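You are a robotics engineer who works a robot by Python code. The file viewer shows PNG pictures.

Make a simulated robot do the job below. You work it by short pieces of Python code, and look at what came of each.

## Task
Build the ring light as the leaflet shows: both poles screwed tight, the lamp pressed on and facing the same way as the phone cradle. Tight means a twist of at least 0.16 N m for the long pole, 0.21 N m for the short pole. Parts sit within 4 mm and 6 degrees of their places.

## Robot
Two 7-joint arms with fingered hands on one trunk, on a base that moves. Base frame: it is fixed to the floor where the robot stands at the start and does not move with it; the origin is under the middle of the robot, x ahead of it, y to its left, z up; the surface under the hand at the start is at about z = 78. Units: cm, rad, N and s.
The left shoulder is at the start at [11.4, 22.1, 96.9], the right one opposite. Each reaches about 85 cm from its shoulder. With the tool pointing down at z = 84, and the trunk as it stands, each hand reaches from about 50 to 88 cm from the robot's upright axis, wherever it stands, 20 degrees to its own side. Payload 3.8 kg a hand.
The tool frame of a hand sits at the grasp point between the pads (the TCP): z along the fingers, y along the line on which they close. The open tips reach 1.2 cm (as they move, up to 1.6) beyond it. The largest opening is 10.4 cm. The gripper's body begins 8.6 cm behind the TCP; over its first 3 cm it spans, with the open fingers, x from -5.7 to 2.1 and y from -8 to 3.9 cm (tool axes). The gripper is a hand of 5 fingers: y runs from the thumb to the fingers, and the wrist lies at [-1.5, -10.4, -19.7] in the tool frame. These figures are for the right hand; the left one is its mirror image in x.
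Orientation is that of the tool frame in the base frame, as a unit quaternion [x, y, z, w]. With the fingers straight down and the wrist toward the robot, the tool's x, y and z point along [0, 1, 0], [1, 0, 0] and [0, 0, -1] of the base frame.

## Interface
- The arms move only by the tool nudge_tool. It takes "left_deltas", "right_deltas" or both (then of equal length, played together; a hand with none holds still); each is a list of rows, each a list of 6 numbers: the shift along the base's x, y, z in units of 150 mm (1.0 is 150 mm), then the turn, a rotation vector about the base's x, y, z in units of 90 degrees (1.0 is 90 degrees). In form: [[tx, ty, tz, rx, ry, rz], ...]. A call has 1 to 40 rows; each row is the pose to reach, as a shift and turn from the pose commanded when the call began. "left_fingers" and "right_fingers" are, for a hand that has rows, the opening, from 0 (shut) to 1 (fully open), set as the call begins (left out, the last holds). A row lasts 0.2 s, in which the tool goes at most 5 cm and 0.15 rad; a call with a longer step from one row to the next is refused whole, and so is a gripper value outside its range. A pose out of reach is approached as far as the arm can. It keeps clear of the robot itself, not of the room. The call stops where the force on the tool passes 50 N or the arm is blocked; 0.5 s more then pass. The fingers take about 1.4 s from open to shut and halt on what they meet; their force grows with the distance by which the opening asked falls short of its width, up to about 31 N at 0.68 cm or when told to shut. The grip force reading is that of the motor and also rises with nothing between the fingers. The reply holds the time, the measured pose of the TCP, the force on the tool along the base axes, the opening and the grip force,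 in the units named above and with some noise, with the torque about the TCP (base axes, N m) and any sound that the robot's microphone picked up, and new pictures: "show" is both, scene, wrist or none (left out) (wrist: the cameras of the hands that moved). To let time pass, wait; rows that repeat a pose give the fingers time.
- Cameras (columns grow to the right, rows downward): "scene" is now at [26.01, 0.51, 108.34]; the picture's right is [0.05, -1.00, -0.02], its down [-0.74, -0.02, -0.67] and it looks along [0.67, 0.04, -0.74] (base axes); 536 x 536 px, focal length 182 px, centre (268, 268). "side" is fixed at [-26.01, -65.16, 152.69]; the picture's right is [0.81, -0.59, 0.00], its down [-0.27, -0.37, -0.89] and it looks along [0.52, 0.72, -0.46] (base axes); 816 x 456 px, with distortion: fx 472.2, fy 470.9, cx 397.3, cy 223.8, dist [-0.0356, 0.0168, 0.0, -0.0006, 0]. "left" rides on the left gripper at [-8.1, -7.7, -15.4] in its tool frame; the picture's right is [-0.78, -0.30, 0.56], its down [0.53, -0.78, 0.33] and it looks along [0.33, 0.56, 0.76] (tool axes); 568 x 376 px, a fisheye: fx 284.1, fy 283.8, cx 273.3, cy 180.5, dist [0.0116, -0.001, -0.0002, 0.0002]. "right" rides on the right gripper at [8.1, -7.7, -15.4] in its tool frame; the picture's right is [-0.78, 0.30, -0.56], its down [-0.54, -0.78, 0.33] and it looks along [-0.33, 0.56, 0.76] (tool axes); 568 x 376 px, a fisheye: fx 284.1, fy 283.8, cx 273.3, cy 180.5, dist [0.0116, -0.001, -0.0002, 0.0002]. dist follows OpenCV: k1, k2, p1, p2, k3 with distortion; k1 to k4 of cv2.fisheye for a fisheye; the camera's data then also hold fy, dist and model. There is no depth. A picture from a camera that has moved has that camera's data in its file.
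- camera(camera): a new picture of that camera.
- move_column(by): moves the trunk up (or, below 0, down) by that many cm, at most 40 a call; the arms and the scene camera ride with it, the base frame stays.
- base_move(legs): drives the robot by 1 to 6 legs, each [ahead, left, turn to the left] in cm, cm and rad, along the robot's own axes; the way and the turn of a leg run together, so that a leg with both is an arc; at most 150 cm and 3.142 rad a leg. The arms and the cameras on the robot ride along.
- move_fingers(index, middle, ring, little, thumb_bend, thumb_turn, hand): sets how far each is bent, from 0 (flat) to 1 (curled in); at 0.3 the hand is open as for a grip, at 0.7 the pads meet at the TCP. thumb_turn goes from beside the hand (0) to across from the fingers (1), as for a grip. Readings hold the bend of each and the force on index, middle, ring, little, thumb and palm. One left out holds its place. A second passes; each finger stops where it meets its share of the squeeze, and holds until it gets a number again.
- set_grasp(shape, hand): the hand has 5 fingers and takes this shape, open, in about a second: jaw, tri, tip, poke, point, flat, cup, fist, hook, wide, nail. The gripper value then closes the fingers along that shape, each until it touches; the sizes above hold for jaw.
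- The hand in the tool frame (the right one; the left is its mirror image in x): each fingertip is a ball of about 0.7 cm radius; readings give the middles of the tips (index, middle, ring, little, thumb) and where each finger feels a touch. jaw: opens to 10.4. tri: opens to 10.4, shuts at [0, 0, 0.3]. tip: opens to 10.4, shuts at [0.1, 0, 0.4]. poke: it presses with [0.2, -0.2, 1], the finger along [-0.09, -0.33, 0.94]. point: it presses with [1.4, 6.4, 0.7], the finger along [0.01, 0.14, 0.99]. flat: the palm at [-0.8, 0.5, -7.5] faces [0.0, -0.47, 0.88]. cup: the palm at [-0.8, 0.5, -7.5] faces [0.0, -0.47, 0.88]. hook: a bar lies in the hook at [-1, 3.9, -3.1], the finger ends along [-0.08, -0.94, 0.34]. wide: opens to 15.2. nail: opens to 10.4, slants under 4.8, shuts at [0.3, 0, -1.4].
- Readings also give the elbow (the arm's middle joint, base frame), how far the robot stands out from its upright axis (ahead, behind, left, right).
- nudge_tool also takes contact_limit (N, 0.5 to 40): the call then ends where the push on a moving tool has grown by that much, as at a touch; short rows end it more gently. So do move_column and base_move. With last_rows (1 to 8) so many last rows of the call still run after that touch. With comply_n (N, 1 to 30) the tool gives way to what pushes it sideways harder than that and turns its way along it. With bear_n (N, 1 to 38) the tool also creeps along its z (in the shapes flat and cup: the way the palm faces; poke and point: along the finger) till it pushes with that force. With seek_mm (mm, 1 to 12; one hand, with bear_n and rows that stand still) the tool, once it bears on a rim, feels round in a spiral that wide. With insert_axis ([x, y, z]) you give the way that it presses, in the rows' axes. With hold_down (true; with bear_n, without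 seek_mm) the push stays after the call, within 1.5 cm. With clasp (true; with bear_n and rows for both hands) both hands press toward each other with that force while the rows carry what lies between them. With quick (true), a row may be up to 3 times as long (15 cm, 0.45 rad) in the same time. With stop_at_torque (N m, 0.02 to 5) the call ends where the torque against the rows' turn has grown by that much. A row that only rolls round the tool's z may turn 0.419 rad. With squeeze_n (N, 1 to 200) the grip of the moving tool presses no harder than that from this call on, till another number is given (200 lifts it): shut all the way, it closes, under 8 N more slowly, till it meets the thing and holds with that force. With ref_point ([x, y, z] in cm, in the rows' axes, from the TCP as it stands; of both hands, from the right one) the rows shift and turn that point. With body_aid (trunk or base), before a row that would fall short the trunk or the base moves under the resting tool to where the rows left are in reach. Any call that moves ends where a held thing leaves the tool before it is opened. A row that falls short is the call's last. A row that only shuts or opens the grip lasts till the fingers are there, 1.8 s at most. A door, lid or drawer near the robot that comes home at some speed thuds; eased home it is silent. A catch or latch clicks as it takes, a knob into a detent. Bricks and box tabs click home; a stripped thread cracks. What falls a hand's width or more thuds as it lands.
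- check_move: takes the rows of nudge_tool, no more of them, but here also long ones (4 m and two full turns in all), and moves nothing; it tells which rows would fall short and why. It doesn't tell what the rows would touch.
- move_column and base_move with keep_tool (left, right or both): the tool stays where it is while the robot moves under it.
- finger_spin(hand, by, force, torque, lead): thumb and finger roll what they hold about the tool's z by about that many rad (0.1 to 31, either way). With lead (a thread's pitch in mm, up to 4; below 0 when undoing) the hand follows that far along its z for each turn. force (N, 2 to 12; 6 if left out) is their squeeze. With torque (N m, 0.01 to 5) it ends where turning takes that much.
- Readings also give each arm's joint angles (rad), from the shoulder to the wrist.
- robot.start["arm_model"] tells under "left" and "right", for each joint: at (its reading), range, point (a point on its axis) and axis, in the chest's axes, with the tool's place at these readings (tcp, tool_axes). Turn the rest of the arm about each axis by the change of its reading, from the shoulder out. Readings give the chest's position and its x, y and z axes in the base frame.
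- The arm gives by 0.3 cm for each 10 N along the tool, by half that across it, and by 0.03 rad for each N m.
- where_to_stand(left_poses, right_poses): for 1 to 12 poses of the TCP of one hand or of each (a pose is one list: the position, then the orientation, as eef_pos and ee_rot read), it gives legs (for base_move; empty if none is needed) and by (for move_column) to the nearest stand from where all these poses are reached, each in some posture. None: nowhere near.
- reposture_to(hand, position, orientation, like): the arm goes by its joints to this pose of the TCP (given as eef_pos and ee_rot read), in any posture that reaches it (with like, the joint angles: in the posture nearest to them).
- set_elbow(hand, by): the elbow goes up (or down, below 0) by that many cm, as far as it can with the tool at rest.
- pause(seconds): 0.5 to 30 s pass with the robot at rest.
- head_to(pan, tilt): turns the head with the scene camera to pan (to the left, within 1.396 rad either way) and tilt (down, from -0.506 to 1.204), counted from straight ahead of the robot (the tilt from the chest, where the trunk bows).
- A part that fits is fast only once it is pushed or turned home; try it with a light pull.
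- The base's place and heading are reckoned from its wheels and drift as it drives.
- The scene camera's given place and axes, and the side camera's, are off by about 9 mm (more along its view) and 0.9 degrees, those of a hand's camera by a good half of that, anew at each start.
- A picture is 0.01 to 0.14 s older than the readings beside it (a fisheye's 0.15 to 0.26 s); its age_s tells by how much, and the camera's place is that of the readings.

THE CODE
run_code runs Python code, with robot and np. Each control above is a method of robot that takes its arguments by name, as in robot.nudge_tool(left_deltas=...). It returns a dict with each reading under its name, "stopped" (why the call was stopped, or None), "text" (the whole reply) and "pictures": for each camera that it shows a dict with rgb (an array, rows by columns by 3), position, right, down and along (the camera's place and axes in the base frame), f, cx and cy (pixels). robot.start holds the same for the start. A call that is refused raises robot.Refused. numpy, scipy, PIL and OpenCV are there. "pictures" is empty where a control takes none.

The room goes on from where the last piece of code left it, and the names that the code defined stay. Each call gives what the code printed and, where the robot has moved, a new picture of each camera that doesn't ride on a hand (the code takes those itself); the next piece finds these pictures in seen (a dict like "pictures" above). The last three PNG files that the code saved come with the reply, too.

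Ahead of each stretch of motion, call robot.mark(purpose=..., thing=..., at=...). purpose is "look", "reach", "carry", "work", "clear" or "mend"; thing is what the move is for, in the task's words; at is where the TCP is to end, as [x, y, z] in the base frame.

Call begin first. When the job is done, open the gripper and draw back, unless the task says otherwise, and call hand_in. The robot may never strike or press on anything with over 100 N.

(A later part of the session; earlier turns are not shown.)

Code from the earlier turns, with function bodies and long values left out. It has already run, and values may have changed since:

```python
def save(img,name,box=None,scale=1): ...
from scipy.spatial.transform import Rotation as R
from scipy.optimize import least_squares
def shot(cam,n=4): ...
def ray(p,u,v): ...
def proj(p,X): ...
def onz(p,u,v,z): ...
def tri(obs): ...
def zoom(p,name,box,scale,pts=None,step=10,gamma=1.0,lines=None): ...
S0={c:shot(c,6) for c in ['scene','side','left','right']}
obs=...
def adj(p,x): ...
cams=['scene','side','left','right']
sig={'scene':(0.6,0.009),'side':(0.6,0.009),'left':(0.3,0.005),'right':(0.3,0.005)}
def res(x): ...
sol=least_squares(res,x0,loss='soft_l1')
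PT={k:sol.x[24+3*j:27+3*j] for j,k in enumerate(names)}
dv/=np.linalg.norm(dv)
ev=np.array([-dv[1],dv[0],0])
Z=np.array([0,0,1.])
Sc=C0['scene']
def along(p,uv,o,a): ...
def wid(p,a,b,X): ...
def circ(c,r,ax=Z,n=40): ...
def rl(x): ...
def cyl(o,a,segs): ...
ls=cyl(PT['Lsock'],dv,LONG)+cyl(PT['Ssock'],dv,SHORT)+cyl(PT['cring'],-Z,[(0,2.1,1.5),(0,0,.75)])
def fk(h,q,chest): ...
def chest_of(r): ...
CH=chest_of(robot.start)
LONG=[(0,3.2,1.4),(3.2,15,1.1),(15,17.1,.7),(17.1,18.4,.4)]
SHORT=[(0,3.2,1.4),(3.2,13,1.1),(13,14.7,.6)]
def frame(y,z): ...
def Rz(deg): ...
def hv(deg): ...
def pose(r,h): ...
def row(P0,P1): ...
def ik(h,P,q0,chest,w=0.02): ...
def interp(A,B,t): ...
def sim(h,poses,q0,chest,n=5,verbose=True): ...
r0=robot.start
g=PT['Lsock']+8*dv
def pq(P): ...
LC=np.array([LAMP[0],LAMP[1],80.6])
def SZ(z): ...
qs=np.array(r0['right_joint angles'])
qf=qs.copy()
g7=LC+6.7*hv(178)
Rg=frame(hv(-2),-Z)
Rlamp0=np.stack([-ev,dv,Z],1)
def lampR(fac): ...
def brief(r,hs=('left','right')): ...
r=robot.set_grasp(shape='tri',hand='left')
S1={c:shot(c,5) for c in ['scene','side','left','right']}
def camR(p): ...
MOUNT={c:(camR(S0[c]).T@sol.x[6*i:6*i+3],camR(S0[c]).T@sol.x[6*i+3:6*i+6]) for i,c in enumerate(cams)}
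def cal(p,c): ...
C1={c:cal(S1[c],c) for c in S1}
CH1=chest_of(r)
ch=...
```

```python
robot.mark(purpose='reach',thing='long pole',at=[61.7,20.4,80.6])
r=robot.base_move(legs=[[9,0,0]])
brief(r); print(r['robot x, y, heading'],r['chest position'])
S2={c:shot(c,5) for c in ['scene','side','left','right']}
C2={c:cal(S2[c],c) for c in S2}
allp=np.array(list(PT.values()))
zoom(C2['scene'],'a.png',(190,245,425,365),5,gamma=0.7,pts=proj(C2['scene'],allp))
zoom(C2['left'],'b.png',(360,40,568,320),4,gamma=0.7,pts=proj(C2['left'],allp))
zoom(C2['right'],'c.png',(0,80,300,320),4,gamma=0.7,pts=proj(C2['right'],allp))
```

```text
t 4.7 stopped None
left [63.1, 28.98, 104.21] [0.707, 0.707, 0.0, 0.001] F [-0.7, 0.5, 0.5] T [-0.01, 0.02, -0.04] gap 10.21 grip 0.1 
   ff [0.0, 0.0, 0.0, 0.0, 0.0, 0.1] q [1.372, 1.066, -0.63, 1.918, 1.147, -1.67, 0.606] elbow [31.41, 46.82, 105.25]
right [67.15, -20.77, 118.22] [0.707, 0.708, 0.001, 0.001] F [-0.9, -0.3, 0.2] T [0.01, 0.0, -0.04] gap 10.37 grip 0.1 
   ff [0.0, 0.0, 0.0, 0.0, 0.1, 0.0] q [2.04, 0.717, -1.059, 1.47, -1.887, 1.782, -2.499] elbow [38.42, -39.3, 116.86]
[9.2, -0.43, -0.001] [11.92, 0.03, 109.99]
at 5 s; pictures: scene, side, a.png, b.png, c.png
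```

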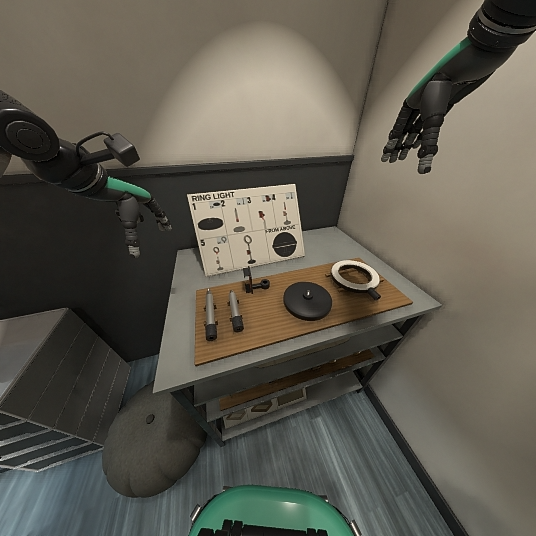

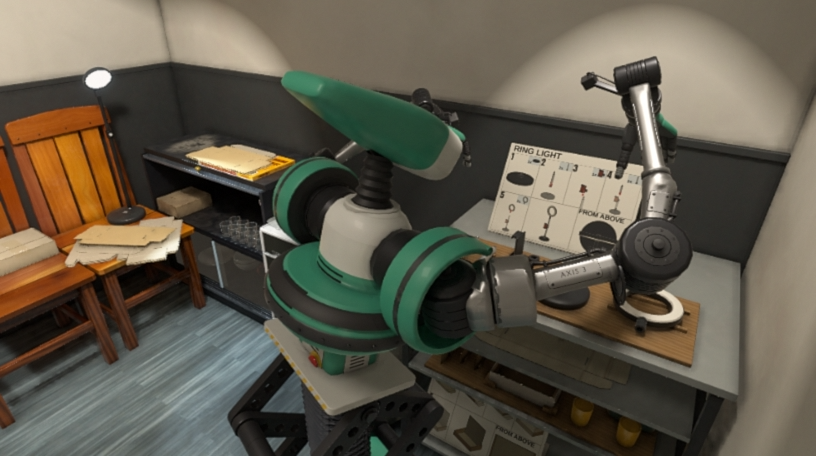

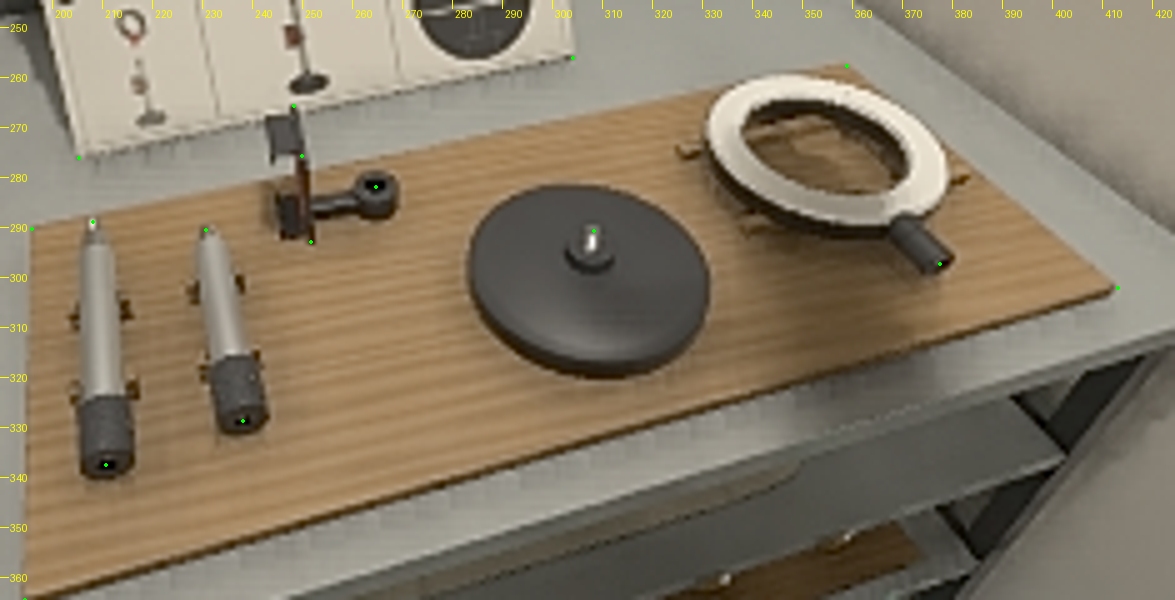

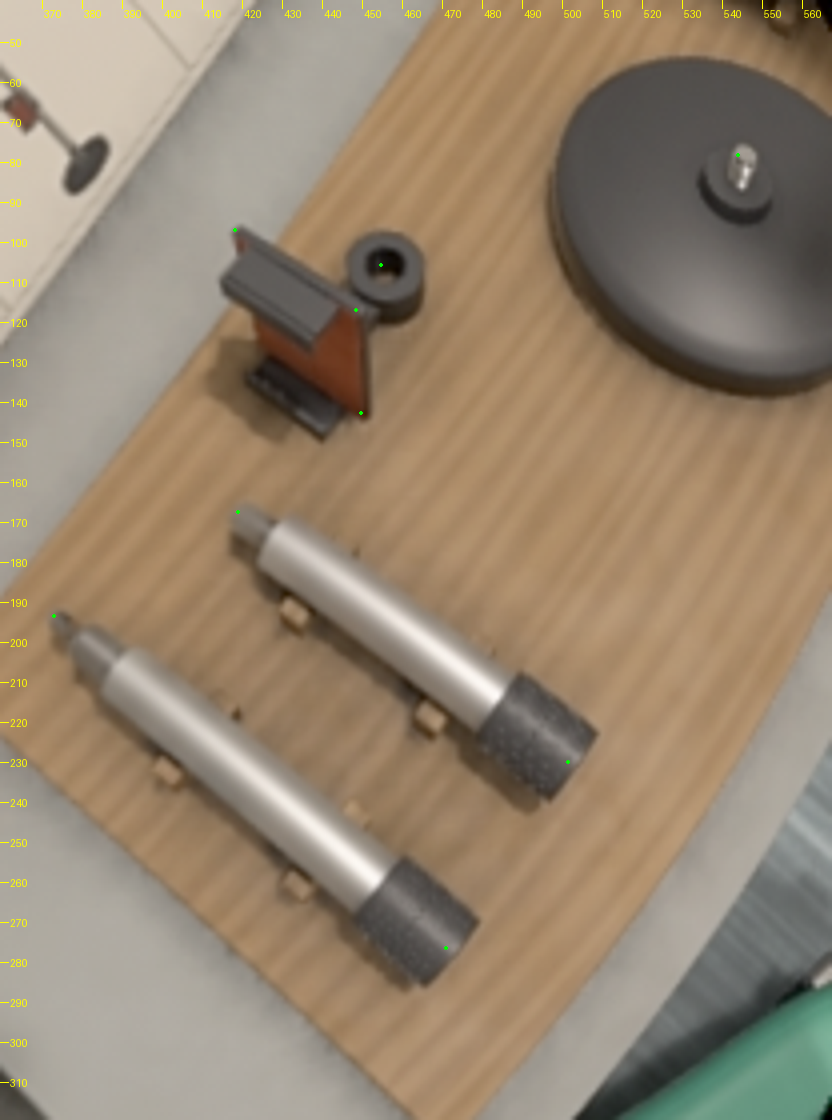

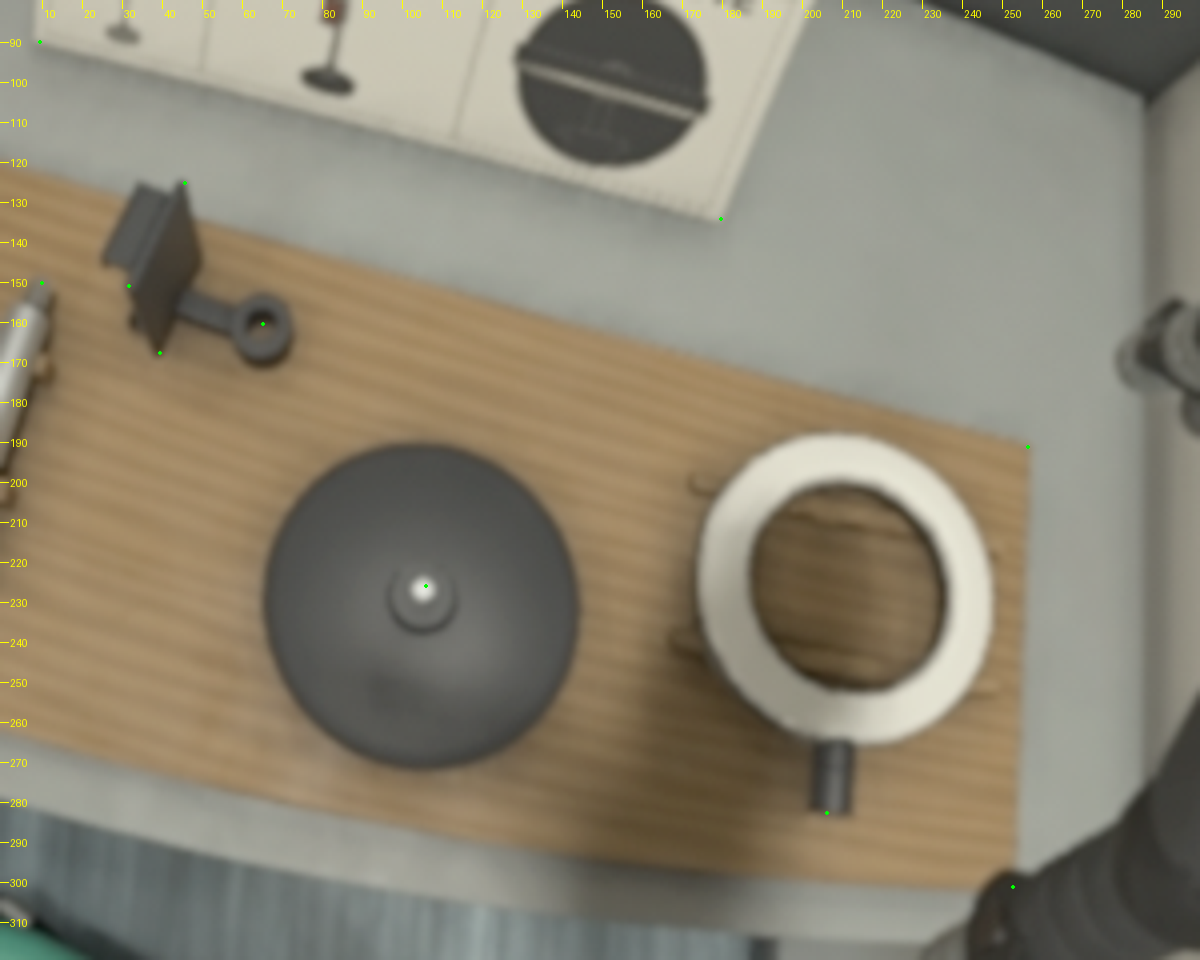

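```python
from scipy.interpolate import CubicSpline, PchipInterpolator
from scipy.spatial.transform import RotationSpline
def shot(cam,n=4):
    ps=[robot.camera(camera=cam)['pictures'][cam] for i in range(n)]
    p=dict(ps[-1]); p['rgb']=np.mean([q['rgb'] for q in ps],0).round().astype(np.uint8)
    for a in ['position','right','down','along']: p[a]=np.mean([q[a] for q in ps],0)
    return p
def state(n=6):
    rs=[robot.camera(camera='side') for i in range(n)]
    out={}
    for h in ['left','right']:
        out[h]=(np.mean([x[h+'_eef_pos'] for x in rs],0),R.from_quat([x[h+'_ee_rot'] for x in rs]).mean().as_matrix())
        out[h+'F']=np.mean([x[h+'_wrist_force'] for x in rs],0); out[h+'T']=np.mean([x[h+'_torque'] for x in rs],0)
    out['r']=rs[-1]
    return out
def path(P0,wps,v=3.5,w=0.125,n=None):
    Ps=[P0]+list(wps)
    seg=[max(np.linalg.norm(b[0]-a[0])/v,R.from_matrix(b[1]@a[1].T).magnitude()/w,1e-3) for a,b in zip(Ps[:-1],Ps[1:])]
    s=np.concatenate([[0],np.cumsum(seg)])
    fp=PchipInterpolator(s,np.array([p[0] for p in Ps]))
    qs_=R.from_matrix([p[1] for p in Ps]).as_quat()
    for i in range(1,len(qs_)):
        if qs_[i]@qs_[i-1]<0: qs_[i]*=-1
    fq=PchipInterpolator(s,qs_)
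    ss=np.linspace(0,s[-1],400); pp=fp(ss); rr=R.from_quat(fq(ss))
    dl=np.maximum(np.linalg.norm(np.diff(pp,axis=0),axis=1)/v,(rr[1:]*rr[:-1].inv()).magnitude()/w)+1e-9
    cl=np.concatenate([[0],np.cumsum(dl)])
    if n is None: n=int(np.ceil(cl[-1]))+2
    t=np.arange(n)+.5; ramp=min(2.5,n/2); sp=np.minimum(1,np.minimum(t,n-t)/ramp); u=np.cumsum(sp)/sp.sum()
    si=np.interp(u*cl[-1],cl,ss)
    return [(fp(x),R.from_quat(fq(x)).as_matrix()) for x in si]
def rows(P0,ps): return [[float(x) for x in row(P0,p)] for p in ps]
def go(h,wps,fingers=None,P0=None,v=3.5,w=0.125,check=False,extra=0,**kw):
    if P0 is None: P0=state()[h]
    ps=path(P0,wps,v,w); ps+= [ps[-1]]*extra
    a={h+'_deltas':rows(P0,ps)}
    if check: print(len(ps),robot.check_move(**a)['text']); return
    if fingers is not None: a[h+'_fingers']=fingers
    r=robot.nudge_tool(**a,**kw); brief(r,(h,)); return r
def go2(lw,rw,lf=None,rf=None,v=3.5,w=0.125,check=False,**kw):
    s=state(); n=max(len(path(s['left'],lw,v,w)),len(path(s['right'],rw,v,w)))
    a=dict(left_deltas=rows(s['left'],path(s['left'],lw,v,w,n)),right_deltas=rows(s['right'],path(s['right'],rw,v,w,n)))
    if check: print(n,robot.check_move(**a)['text']); return
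    if lf is not None: a['left_fingers']=lf
    if rf is not None: a['right_fingers']=rf
    r=robot.nudge_tool(**a,**kw); brief(r); return r
RB=frame(-ev,-Z)
gL=PT['Lsock']+8.5*dv+[-0.15,0,0]
robot.mark(purpose='reach',thing='long pole',at=list(map(float,gL)))
r=go('left',[(gL+5*Z,RB)],fingers=0.5)
print(r['left_fingertips'])
S3={c:shot(c,5) for c in ['scene','left']}
C3={c:cal(S3[c],c) for c in S3}
ls=cyl(PT['Lsock'],dv,LONG)+cyl(PT['Ssock'],dv,SHORT)+cyl(PT['cring'],-Z,[(0,2.1,1.5),(0,0,.75)])
zoom(C3['left'],'a.png',(0,0,568,376),2.4,step=20,gamma=0.7,lines=[proj(C3['left'],l) for l in ls])
zoom(C3['scene'],'b.png',(150,220,300,365),7,gamma=0.7,lines=[proj(C3['scene'],l) for l in ls])
```

```text
Traceback (most recent call last):
  File "code14", line 51, in <module>
    r=go('left',[(gL+5*Z,RB)],fingers=0.5)
  File "code14", line 35, in go
    if P0 is None: P0=state()[h]
                      ~~~~~^^
  File "code14", line 13, in state
    out[h]=(np.mean([x[h+'_eef_pos'] for x in rs],0),R.from_quat([x[h+'_ee_rot'] for x in rs]).mean().as_matrix())
                     ~^^^^^^^^^^^^^^
KeyError: 'left_eef_pos'
at 5 s; pictures: none, as the robot has not moved
```

```python
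x=robot.camera(camera='left'); print(x.keys(),x['text'])
x=robot.check_move(left_deltas=[[0,0,0,0,0,0]]); print(x.keys(),x['text'])
for i in range(4):
    p=robot.camera(camera='left')['pictures']['left']; print(p['position'],p['along'])
print([a for a in dir(robot) if not a.startswith('_')])
```

```text
dict_keys(['stopped', 'text', 'taken', 'pictures']) taken
dict_keys(['stopped', 'text', 'every row is in reach', 'left fingertips at the last pose, as now bent (base frame)', 'pictures']) every row is in reach
left fingertips at the last pose, as now bent (base frame): [[69.0, 28.2, 103.9], [69.1, 29.9, 103.8], [62.5, 31.5, 109.7], [62.4, 32.6, 110.3], [57.2, 29.0, 104.0]]
[ 55.27  20.96 119.63] [ 0.557  0.334 -0.761]
[ 55.27  20.96 119.63] [ 0.557  0.334 -0.761]
[ 55.27  20.96 119.63] [ 0.557  0.334 -0.761]
[ 55.27  20.96 119.63] [ 0.557  0.334 -0.761]
['Refused', 'start']
at 5 s; pictures: scene, side
```

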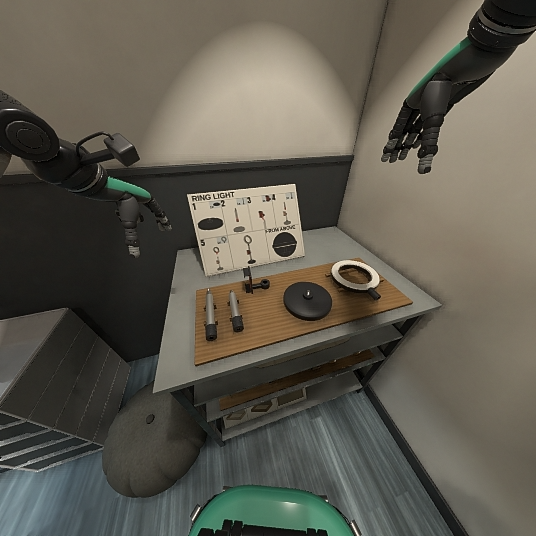

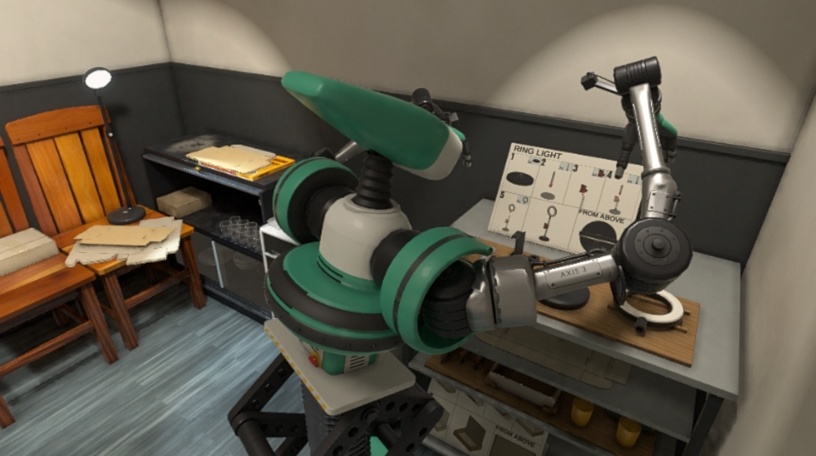

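```python
LAST=r
def brief(r,hs=('left','right')):
    global LAST
    LAST=r
    print('t',r['time_s'],'stopped',r['stopped'])
    for h in hs:
        print(h,r[h+'_eef_pos'],r[h+'_ee_rot'],'F',r[h+'_wrist_force'],'T',r[h+'_torque'],'gap',r[h+'_finger_gap'],'grip',r[h+'_grip_force'],'\n   ff',r[h+'_finger forces'],'q',r[h+'_joint angles'],'elbow',r[h+'_elbow'])
    known=set(robot.start.keys())
    for k in r:
        if k not in known: print('   +',k,':',r[k])
def state(): return {h:pose(LAST,h) for h in ['left','right']}
robot.mark(purpose='reach',thing='long pole',at=list(map(float,gL)))
r=go('left',[(gL+5*Z,RB)],fingers=0.5)
print(r['left_fingertips'])
S3={c:shot(c,5) for c in ['scene','left']}
C3={c:cal(S3[c],c) for c in S3}
ls=cyl(PT['Lsock'],dv,LONG)+cyl(PT['Ssock'],dv,SHORT)+cyl(PT['cring'],-Z,[(0,2.1,1.5),(0,0,.75)])
zoom(C3['left'],'a.png',(0,0,568,376),2.4,step=20,gamma=0.7,lines=[proj(C3['left'],l) for l in ls])
zoom(C3['scene'],'b.png',(150,220,300,365),7,gamma=0.7,lines=[proj(C3['scene'],l) for l in ls])
```

```text
t 7.5 stopped None
left [61.53, 20.47, 85.44] [0.985, 0.171, -0.001, -0.002] F [-0.5, -0.7, -0.5] T [-0.02, 0.04, 0.01] gap 5.2 grip 0.1 
   ff [0.1, 0.0, 0.1, 0.0, 0.0, 0.0] q [0.995, 0.956, -0.679, 1.749, 1.58, -1.325, -0.675] elbow [30.82, 44.89, 97.57]
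   + left joints allow a turn about the tool's z of : [2.443, -3.316]
[[-0.97, 3.3, 0.38], [0.92, 3.29, 0.41], [2.45, -0.72, -5.53], [3.69, -0.84, -6.15], [0.05, -3.4, 0.31]]
at 7 s; pictures: scene, side, a.png, b.png
```

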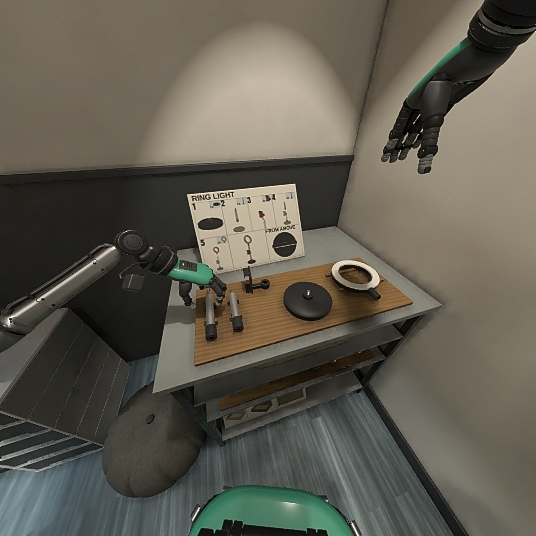

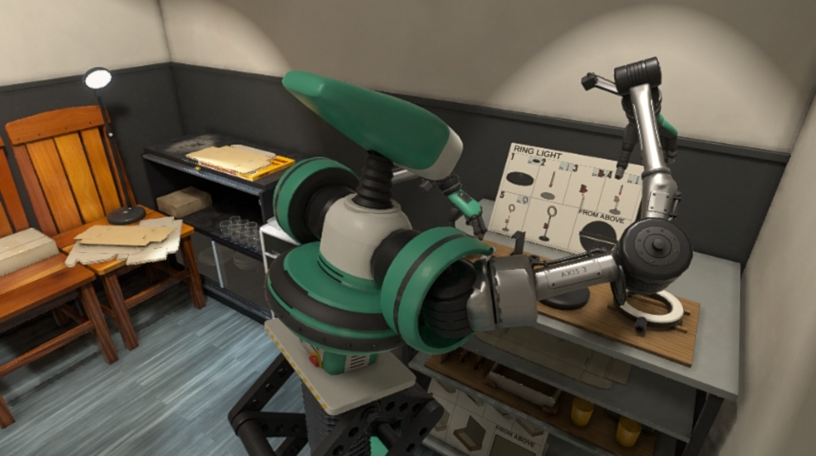

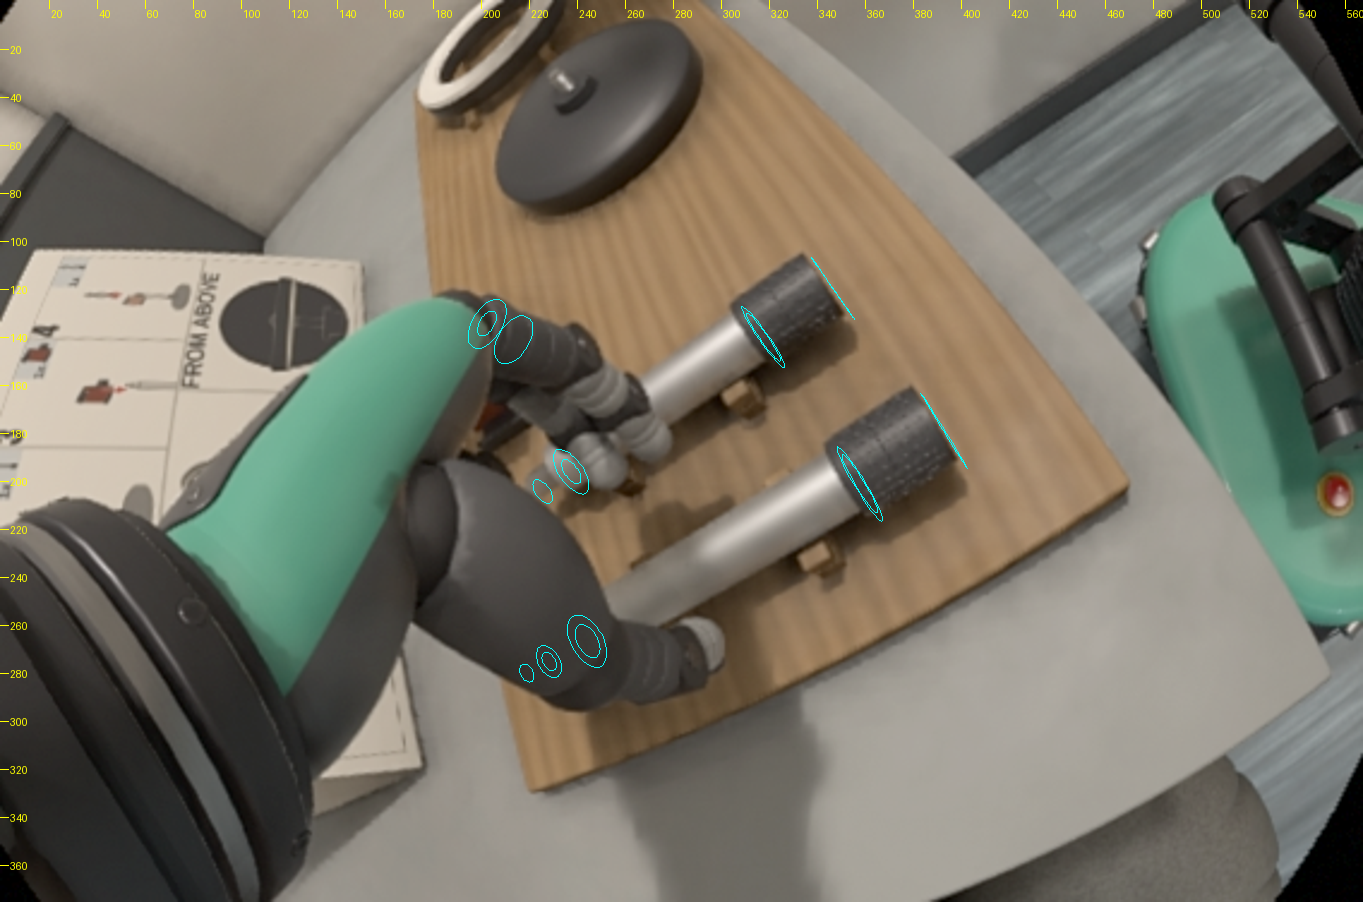

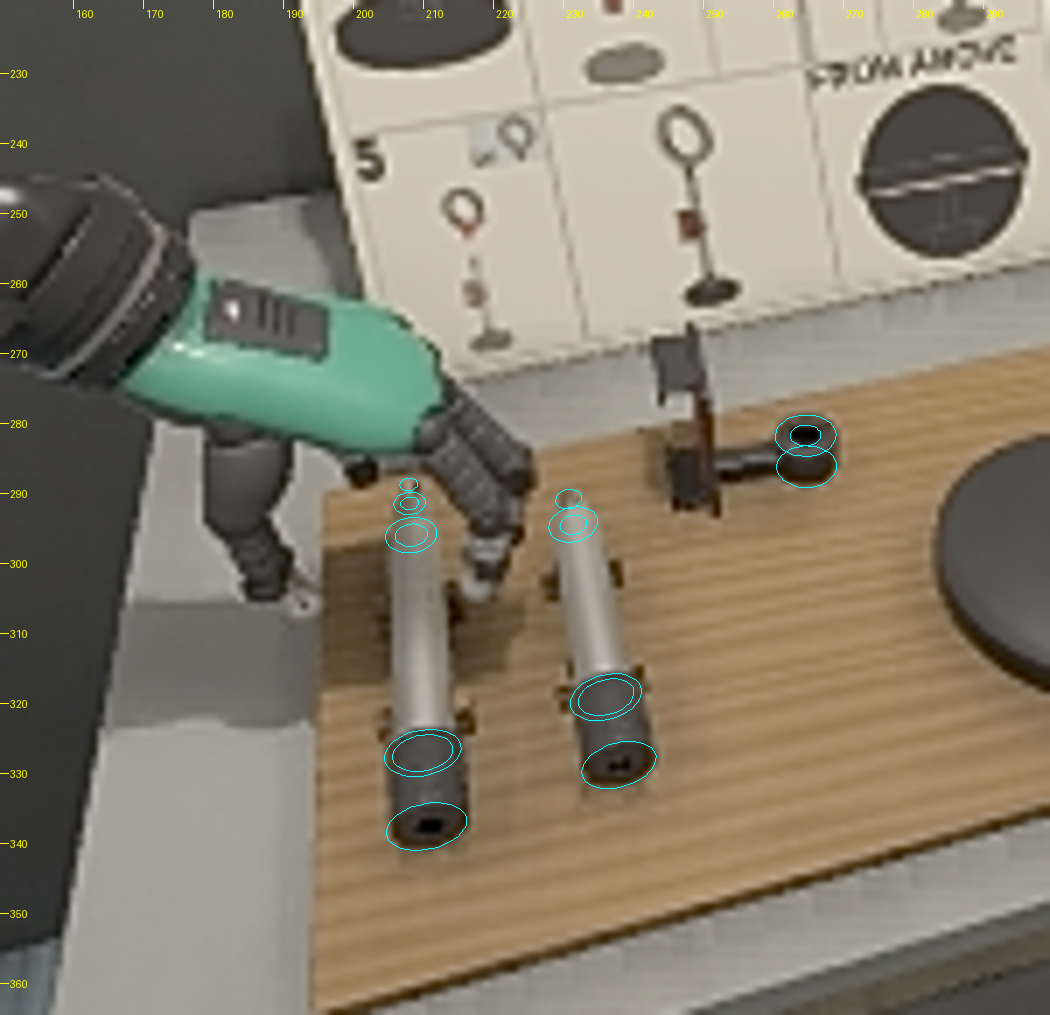

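```python
zoom(S3['left'],'a.png',(250,95,480,300),5.5,gamma=0.7)
zoom(S3['left'],'b.png',(160,0,310,120),7,gamma=0.7)
zoom(S3['left'],'c.png',(100,250,300,350),6,gamma=0.7)
```

```text
at 7 s; pictures: a.png, b.png, c.png
```

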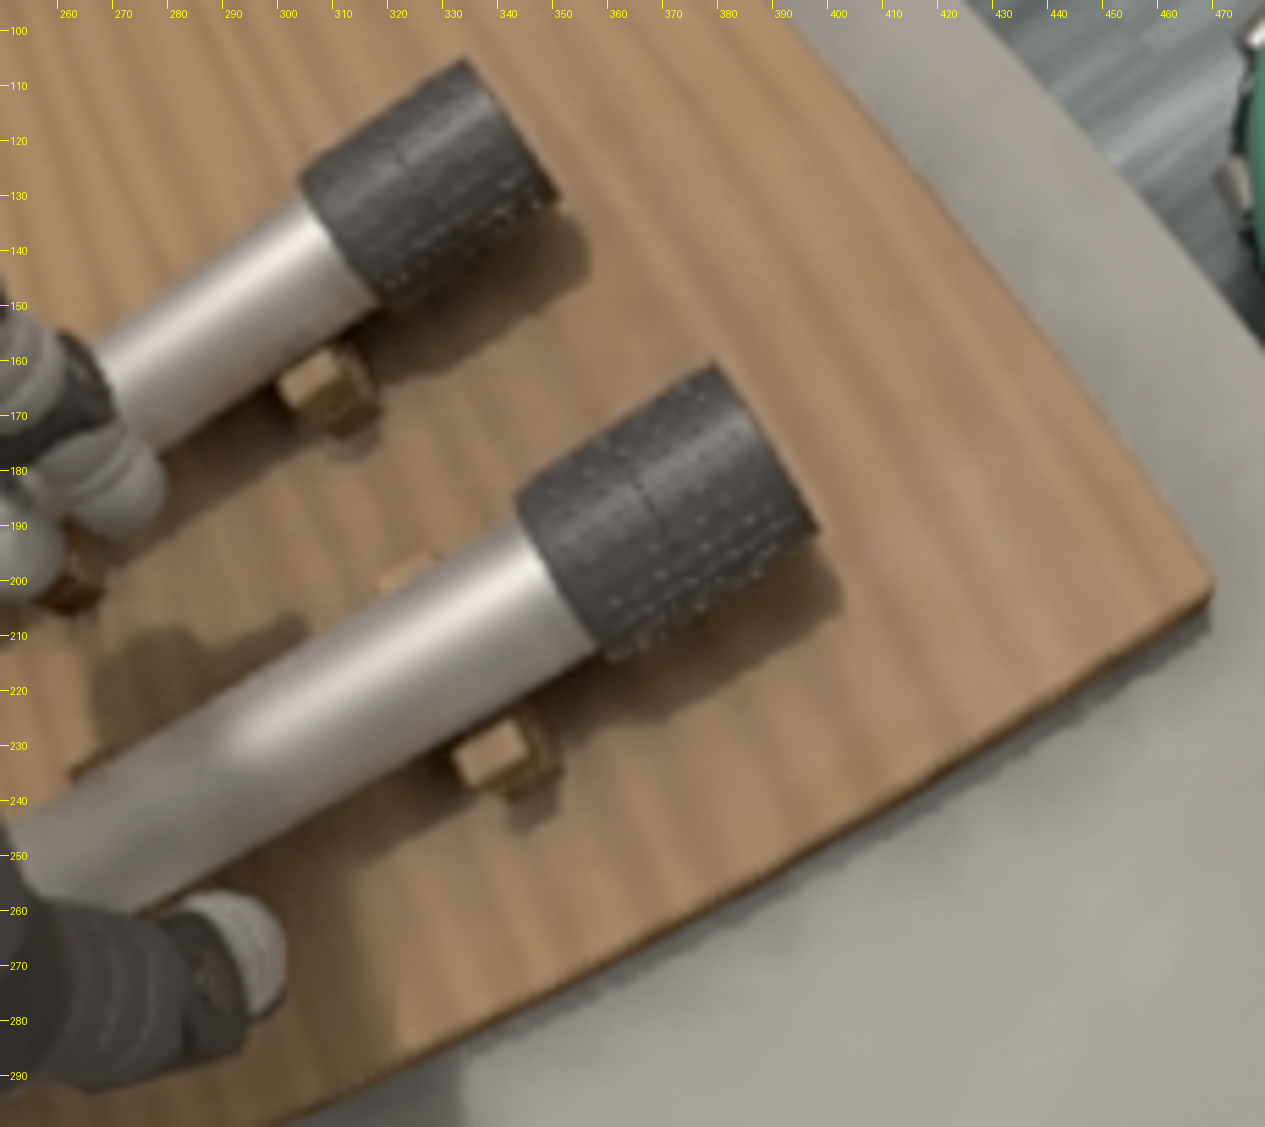

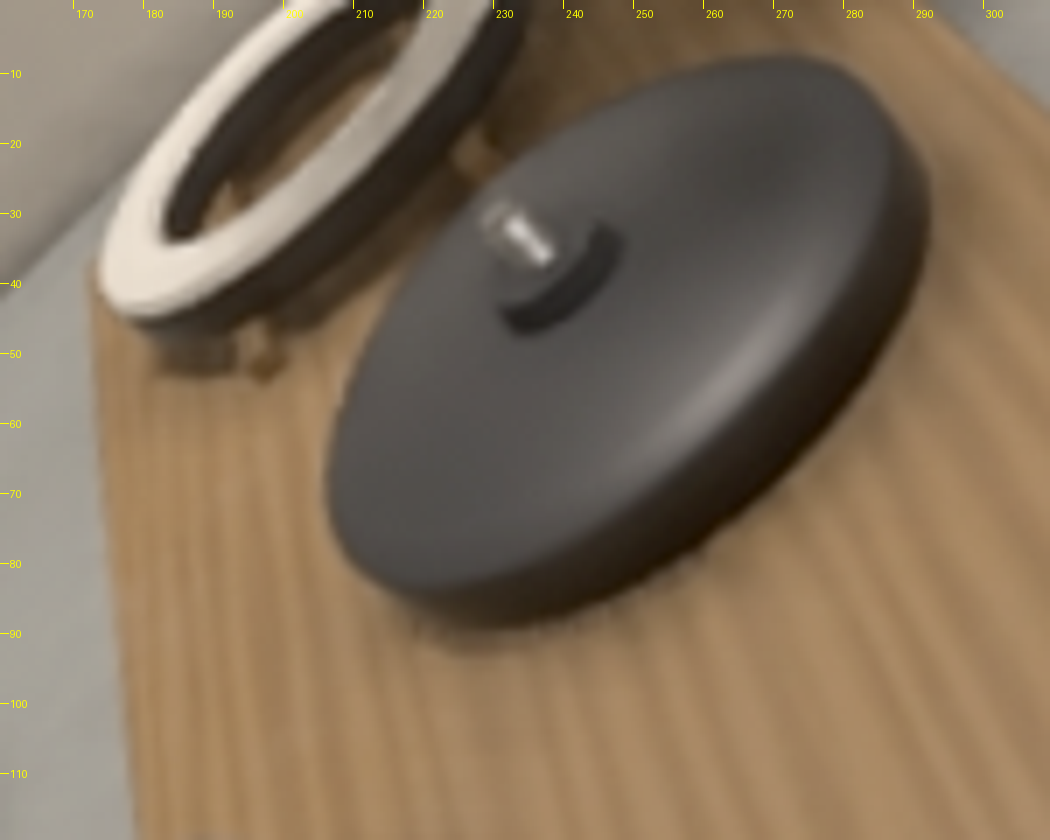

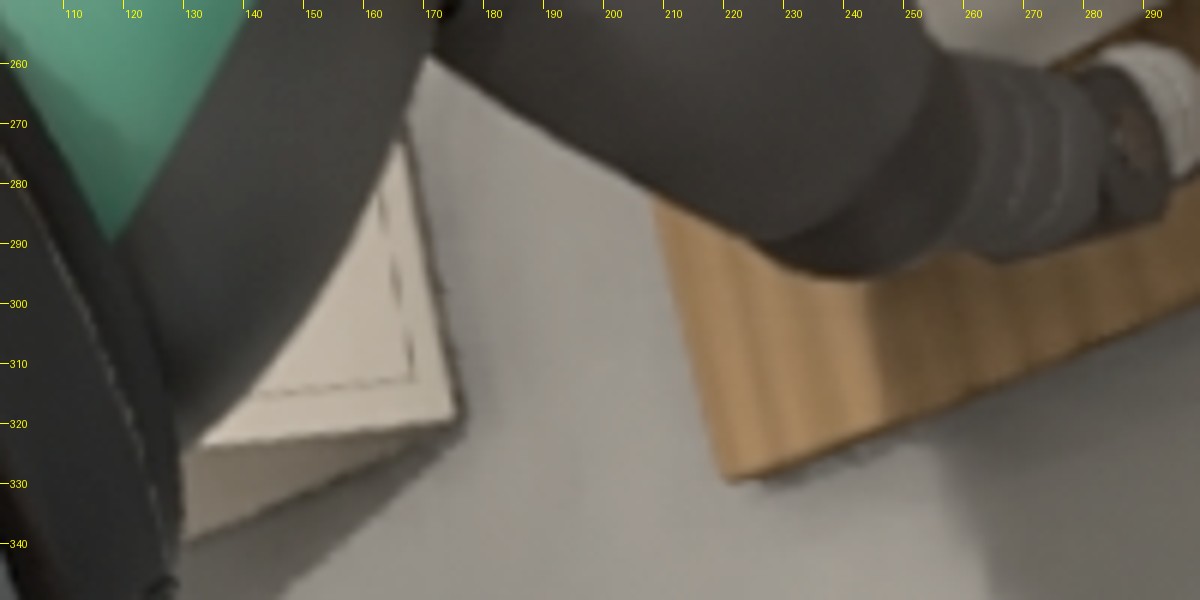

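```python
VIEWS=[]
for c in cams: VIEWS.append(dict(p=S0[c],c=c,ep=0,o={k:o[c] for k,o in obs.items() if c in o},s=0.7))
VIEWS.append(dict(p=S2['left'],c='left',ep=1,s=0.5,o=dict(stud=(545.5,77.7),cring=(455.7,105.4),Lsock=(472.4,277.8),Ssock=(502.7,231.2),Ltip=(373.7,193.7),Stip=(419.5,168.3),cTopFar=(418.8,96.2),cBotNear=(451,143.3))))
VIEWS.append(dict(p=S2['right'],c='right',ep=1,s=0.5,o=dict(stud=(105.1,226.6),cring=(64.9,160.3),bFR=(256.7,190.5),lfBR=(179.8,135),lfBL=(8,90),lampsock=(207,282.5),cTopFar=(44.7,124.7),cBotNear=(39,168))))
VIEWS.append(dict(p=S2['scene'],c='scene',ep=1,s=0.5,o=dict(stud=(308,290.5),cring=(264.5,281.3),Lsock=(210.3,337.3),Ssock=(237.7,328.6),bFL=(195.7,290),bNR=(412.3,301.8),bFR=(358.8,257.3),bNL=(194,364.3))))
VIEWS.append(dict(p=S3['left'],c='left',ep=1,s=0.5,o=dict(stud=(230.3,30.5),bNL=(470.3,200.3),bFL=(220.2,329.3),lfBL=(175.7,319.3),Lsock=(388.9,175.5),Ssock=(342.8,117.9),lfBR=(149.5,108.3))))
p3,R3=pose(LAST,'left'); ft=np.array(LAST['left_fingertips'])@R3.T+p3
VIEWS[-1]['known']=[(ft[0],(271,183),2.0),(ft[4],(291,267),2.5)]
def BA(verbose=True):
    global MOUNT,PT
    names=sorted({k for v in VIEWS for k in v['o']}); nv=len(VIEWS)
    def camv(x,j):
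        v=VIEWS[j]; i=cams.index(v['c']); Rc=camR(v['p'])
        e=np.concatenate([Rc@x[6*i:6*i+3],Rc@x[6*i+3:6*i+6]])+x[27+6*j:33+6*j]
        if v['ep']==0:
            e=e+np.array([x[24]-x[26]*v['p']['position'][1],x[25]+x[26]*v['p']['position'][0],0,0,0,x[26]])
        return adj(v['p'],e)
    o0=27+6*nv
    def res(x):
        r=[]
        for i,c in enumerate(cams): r+=list(x[6*i:6*i+3]/sig[c][0])+list(x[6*i+3:6*i+6]/sig[c][1])
        r+=list(x[24:27]/[0.3,0.3,0.004])
        for j,v in enumerate(VIEWS):
            r+=list(x[27+6*j:33+6*j]/([0.04]*3+[0.001]*3))
            C=camv(x,j)
            if v['o']:
                X=np.array([x[o0+3*names.index(k):o0+3*names.index(k)+3] for k in v['o']])
                r+=list(((proj(C,X)-np.array(list(v['o'].values())))/v['s']).ravel())
            for X,uv,s_ in v.get('known',[]): r+=list((proj(C,X)[0]-uv)/s_)
        z=np.array([x[o0+3*names.index(k)+2] for k in ['bFL','bNL','bFR','bNR']]); r+=list((z-z.mean())/0.03)
        return np.array(r)
    def init(k):
        if k in PT: return PT[k]
        return tri([(cal(v['p'],v['c']),*v['o'][k]) for v in VIEWS if k in v['o']])[0]
    x0=np.concatenate([np.concatenate(MOUNT[c]) for c in cams]+[np.zeros(3+6*nv)]+[init(k) for k in names])
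    s=least_squares(res,x0,loss='soft_l1',x_scale='jac')
    MOUNT={c:(s.x[6*i:6*i+3],s.x[6*i+3:6*i+6]) for i,c in enumerate(cams)}
    PT={k:s.x[o0+3*j:o0+3*j+3] for j,k in enumerate(names)}
    for j,v in enumerate(VIEWS): v['cal']=camv(s.x,j)
    if verbose:
        print(s.x[:24].reshape(4,6),s.x[24:27],'max',np.abs(s.fun).max(),'rms',np.sqrt(np.mean(s.fun**2)))
        for k in PT: print(k,PT[k])
BA()
Cl=VIEWS[-1]['cal']
for uv in [(343.5,185),(361,215),(260,254),(338.7,231.5),(305.5,163.5)]:
    print(uv,(onz(Cl,*uv,PT['Lsock'][2])-PT['Lsock'])@np.array([dv,ev]).T)
print('tips',proj(Cl,ft))
print('posts',(tri([(Cl,338.7,231.5),(VIEWS[4]['cal'],433.5,260.3),(VIEWS[2]['cal'],402.5,204)])[0]-PT['Lsock'])@np.array([dv,ev,Z]).T,(tri([(VIEWS[4]['cal'],401,232.3),(VIEWS[2]['cal'],371.7,180.3)])[0]-PT['Lsock'])@np.array([dv,ev,Z]).T)
```

```text
[[-0.233 -0.62   0.073  0.002 -0.007 -0.006]
 [-0.055 -0.287 -0.031 -0.009  0.007  0.001]
 [ 0.162  0.296 -0.801  0.002  0.006 -0.003]
 [ 0.276 -0.39  -0.035  0.004  0.001  0.004]] [-0.015 -0.035  0.001] max 2.669802157679812 rms 0.5213882575892785
Lsock [53.502 17.189 81.383]
Ltip [70.705 23.396 81.265]
Ssock [56.388 10.781 81.311]
Stip [70.076 15.761 81.521]
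bFL [72.147 28.707 79.017]
bFR [ 94.906 -33.485  79.017]
bNL [47.758 19.839 79.011]
bNR [ 70.369 -42.217  79.013]
cBotNear [71.434  9.18  79.361]
cTopFar [76.438 10.512 87.065]
cTopNear [71.23   9.245 87.108]
cring [75.218  5.1   81.221]
lampsock [ 69.355 -30.078  81.621]
lfBL [80.614 28.382 78.298]
lfBR [ 95.97  -10.915  78.774]
lfTL [ 94.341  33.993 104.541]
lfTR [109.978  -5.38  104.711]
stud [68.753 -8.627 84.004]
(343.5, 185) [ 3.406 -1.419]
(361, 215) [3.29  1.483]
(260, 254) [12.522  0.055]
(338.7, 231.5) [5.373 1.713]
(305.5, 163.5) [ 5.435 -5.173]
tips [[269.346 183.618]
 [250.707 196.7  ]
 [185.903 235.901]
 [165.294 244.465]
 [286.251 272.013]]
posts [ 5.493  1.571 -0.461] [11.502  1.635 -0.406]
at 7 s; pictures: none, as the robot has not moved
```

```python
dv=(PT['bFL']-PT['bNL']+PT['bFR']-PT['bNR']); dv[2]=0; dv/=np.linalg.norm(dv); ev=np.array([-dv[1],dv[0],0]); RB=frame(-ev,-Z)
gL=PT['Lsock']+8.75*dv; gL[2]=81.25
r=go('left',[(gL,RB)],v=2.0,contact_limit=6)
if r['stopped'] is None:
    r=robot.nudge_tool(left_deltas=[[0]*6],left_fingers=0); brief(r,('left',)); print(r['left_fingertips'])
S4={c:shot(c,4) for c in ['left']}
C4={c:cal(S4[c],c) for c in S4}
ls=cyl(PT['Lsock'],dv,LONG)+cyl(PT['Ssock'],dv,SHORT)
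zoom(C4['left'],'a.png',(150,60,480,330),4,step=20,gamma=0.7,lines=[proj(C4['left'],l) for l in ls])
```

```text
t 9.7 stopped None
left [61.69, 20.12, 81.31] [0.985, 0.173, -0.001, -0.002] F [0.1, -1.0, 0.7] T [0.02, 0.03, -0.06] gap 5.2 grip 0.1 
   ff [0.0, 0.1, 0.1, 0.0, 0.0, 0.0] q [0.951, 0.949, -0.731, 1.721, 1.555, -1.241, -0.721] elbow [30.06, 44.51, 96.82]
   + left joints allow a turn about the tool's z of : [2.443, -3.316]
t 12.2 stopped None
left [61.74, 20.05, 81.5] [0.985, 0.174, -0.001, -0.001] F [1.1, -1.8, -0.4] T [-0.01, -0.07, 0.09] gap 0.95 grip 31.3 
   ff [17.9, 14.0, 0.1, 0.0, 29.5, 0.1] q [0.951, 0.951, -0.73, 1.724, 1.555, -1.239, -0.714] elbow [29.95, 45.12, 97.0]
   + left_mean force : [0.54, -0.47, 0.17]
   + left_touch : [[-1.2, 0.71, 0.27], [0.58, 0.92, 0.21], None, None, [-0.13, -1.29, 0.24]]
   + right_mean force : [0.04, -0.13, 0.11]
   + left joints allow a turn about the tool's z of : [2.443, -2.094]
[[-1.08, 1.09, 0.46], [0.6, 1.29, 0.24], [2.53, -0.63, -6.35], [3.73, -0.74, -6.76], [-0.07, -1.73, 0.35]]
at 12 s; pictures: scene, side, a.png
```

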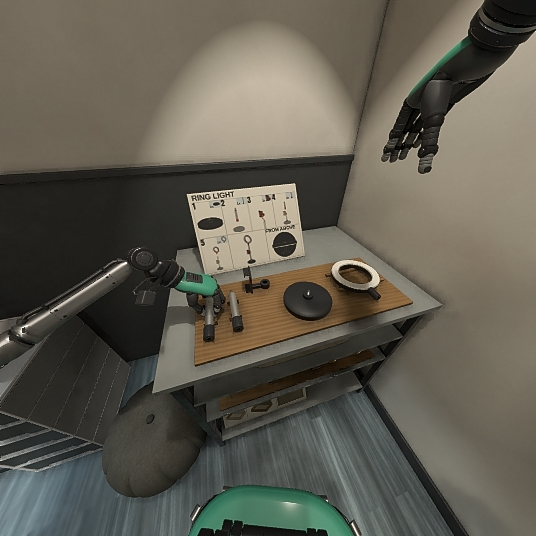

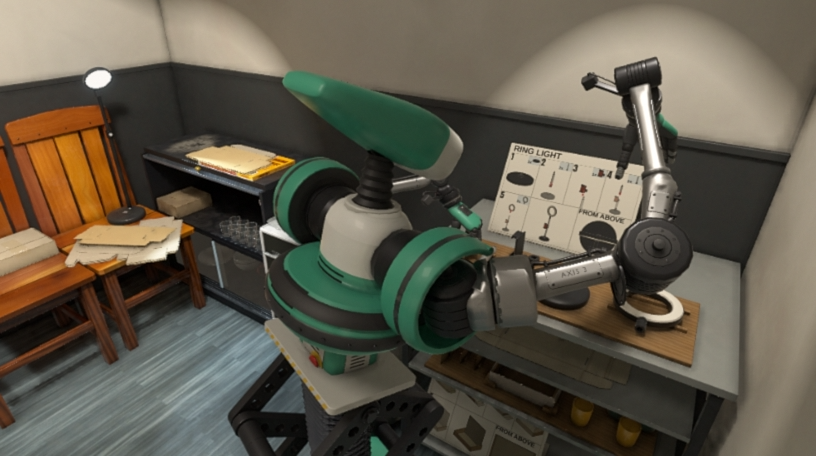

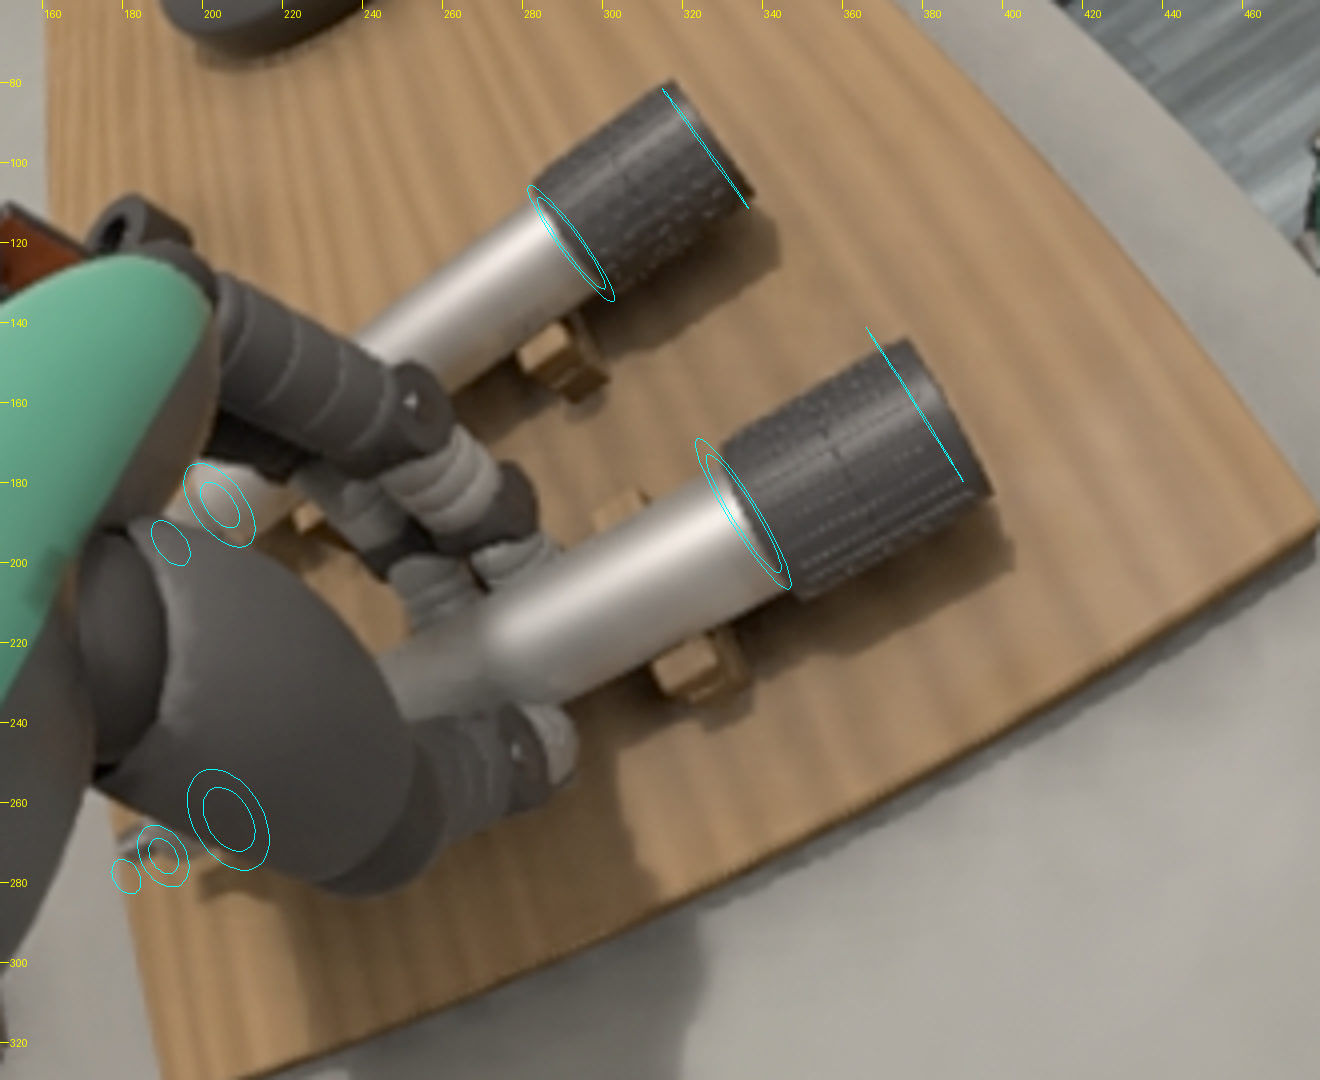

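```python
ST=PT['stud'].copy()
def RH(az): return frame(hv(az-90),hv(az))
P0=state()['left']
tgt=(SZ(ST[2]+9+3),RH(-5))
wps=[(P0[0]+4*Z,P0[1]),(np.array([62.5,15,94.]),interp(P0,tgt,0.25)[1]),(np.array([66,0,97.5]),interp(P0,tgt,0.8)[1]),tgt]
go('left',wps,check=True)
robot.mark(purpose='carry',thing='long pole',at=[float(ST[0]),float(ST[1]),92.3])
r=go('left',wps,v=3.0,w=0.11); print(r['left_fingertips'])
S5={c:shot(c,4) for c in cams}
C5={c:cal(S5[c],c) for c in S5}
p5,R5=pose(r,'left')
ls=cyl(p5-8.9*R5[:,0],R5[:,0],LONG)+cyl(ST,-Z,[(0,1.5,.45),(1.5,2.3,1.5)])
zoom(C5['left'],'a.png',(100,0,568,376),2.8,step=20,gamma=0.7,lines=[proj(C5['left'],l) for l in ls])
zoom(C5['scene'],'b.png',(250,205,360,325),8,gamma=0.7,lines=[proj(C5['scene'],l) for l in ls])
zoom(C5['right'],'c.png',(40,140,180,290),7,gamma=0.7,lines=[proj(C5['right'],l) for l in ls])
```

```text
17 every row is in reach
left fingertips at the last pose, as now bent (base frame): [[69.0, -9.8, 94.7], [68.9, -10.0, 96.5], [62.5, -7.5, 98.4], [62.0, -7.3, 99.6], [69.1, -7.0, 95.8]]
t 16.4 stopped None
left [68.63, -8.56, 95.92] [0.707, -0.033, 0.706, 0.034] F [0.8, 0.5, -1.0] T [0.04, -0.03, -0.01] gap 0.24 grip 31.1 
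   ff [16.7, 4.2, 0.1, 0.1, 18.1, 0.0] q [0.88, 0.403, -0.983, 1.927, -0.075, -0.518, -0.745] elbow [34.57, 31.6, 88.37]
   + left_touch : [[-0.93, 1.01, -2.04], [1.1, 1.33, -1.46], None, None, [-0.26, -0.88, -2.07]]
   + left joints allow a turn about the tool's z of : [3.491, -0.873]
[[-0.81, 0.39, 0.41], [1.0, -0.22, -0.1], [2.49, -0.41, -6.66], [3.69, -0.61, -7.08], [-0.13, -0.17, -0.09]]
at 16 s; pictures: scene, side, a.png, b.png, c.png
```

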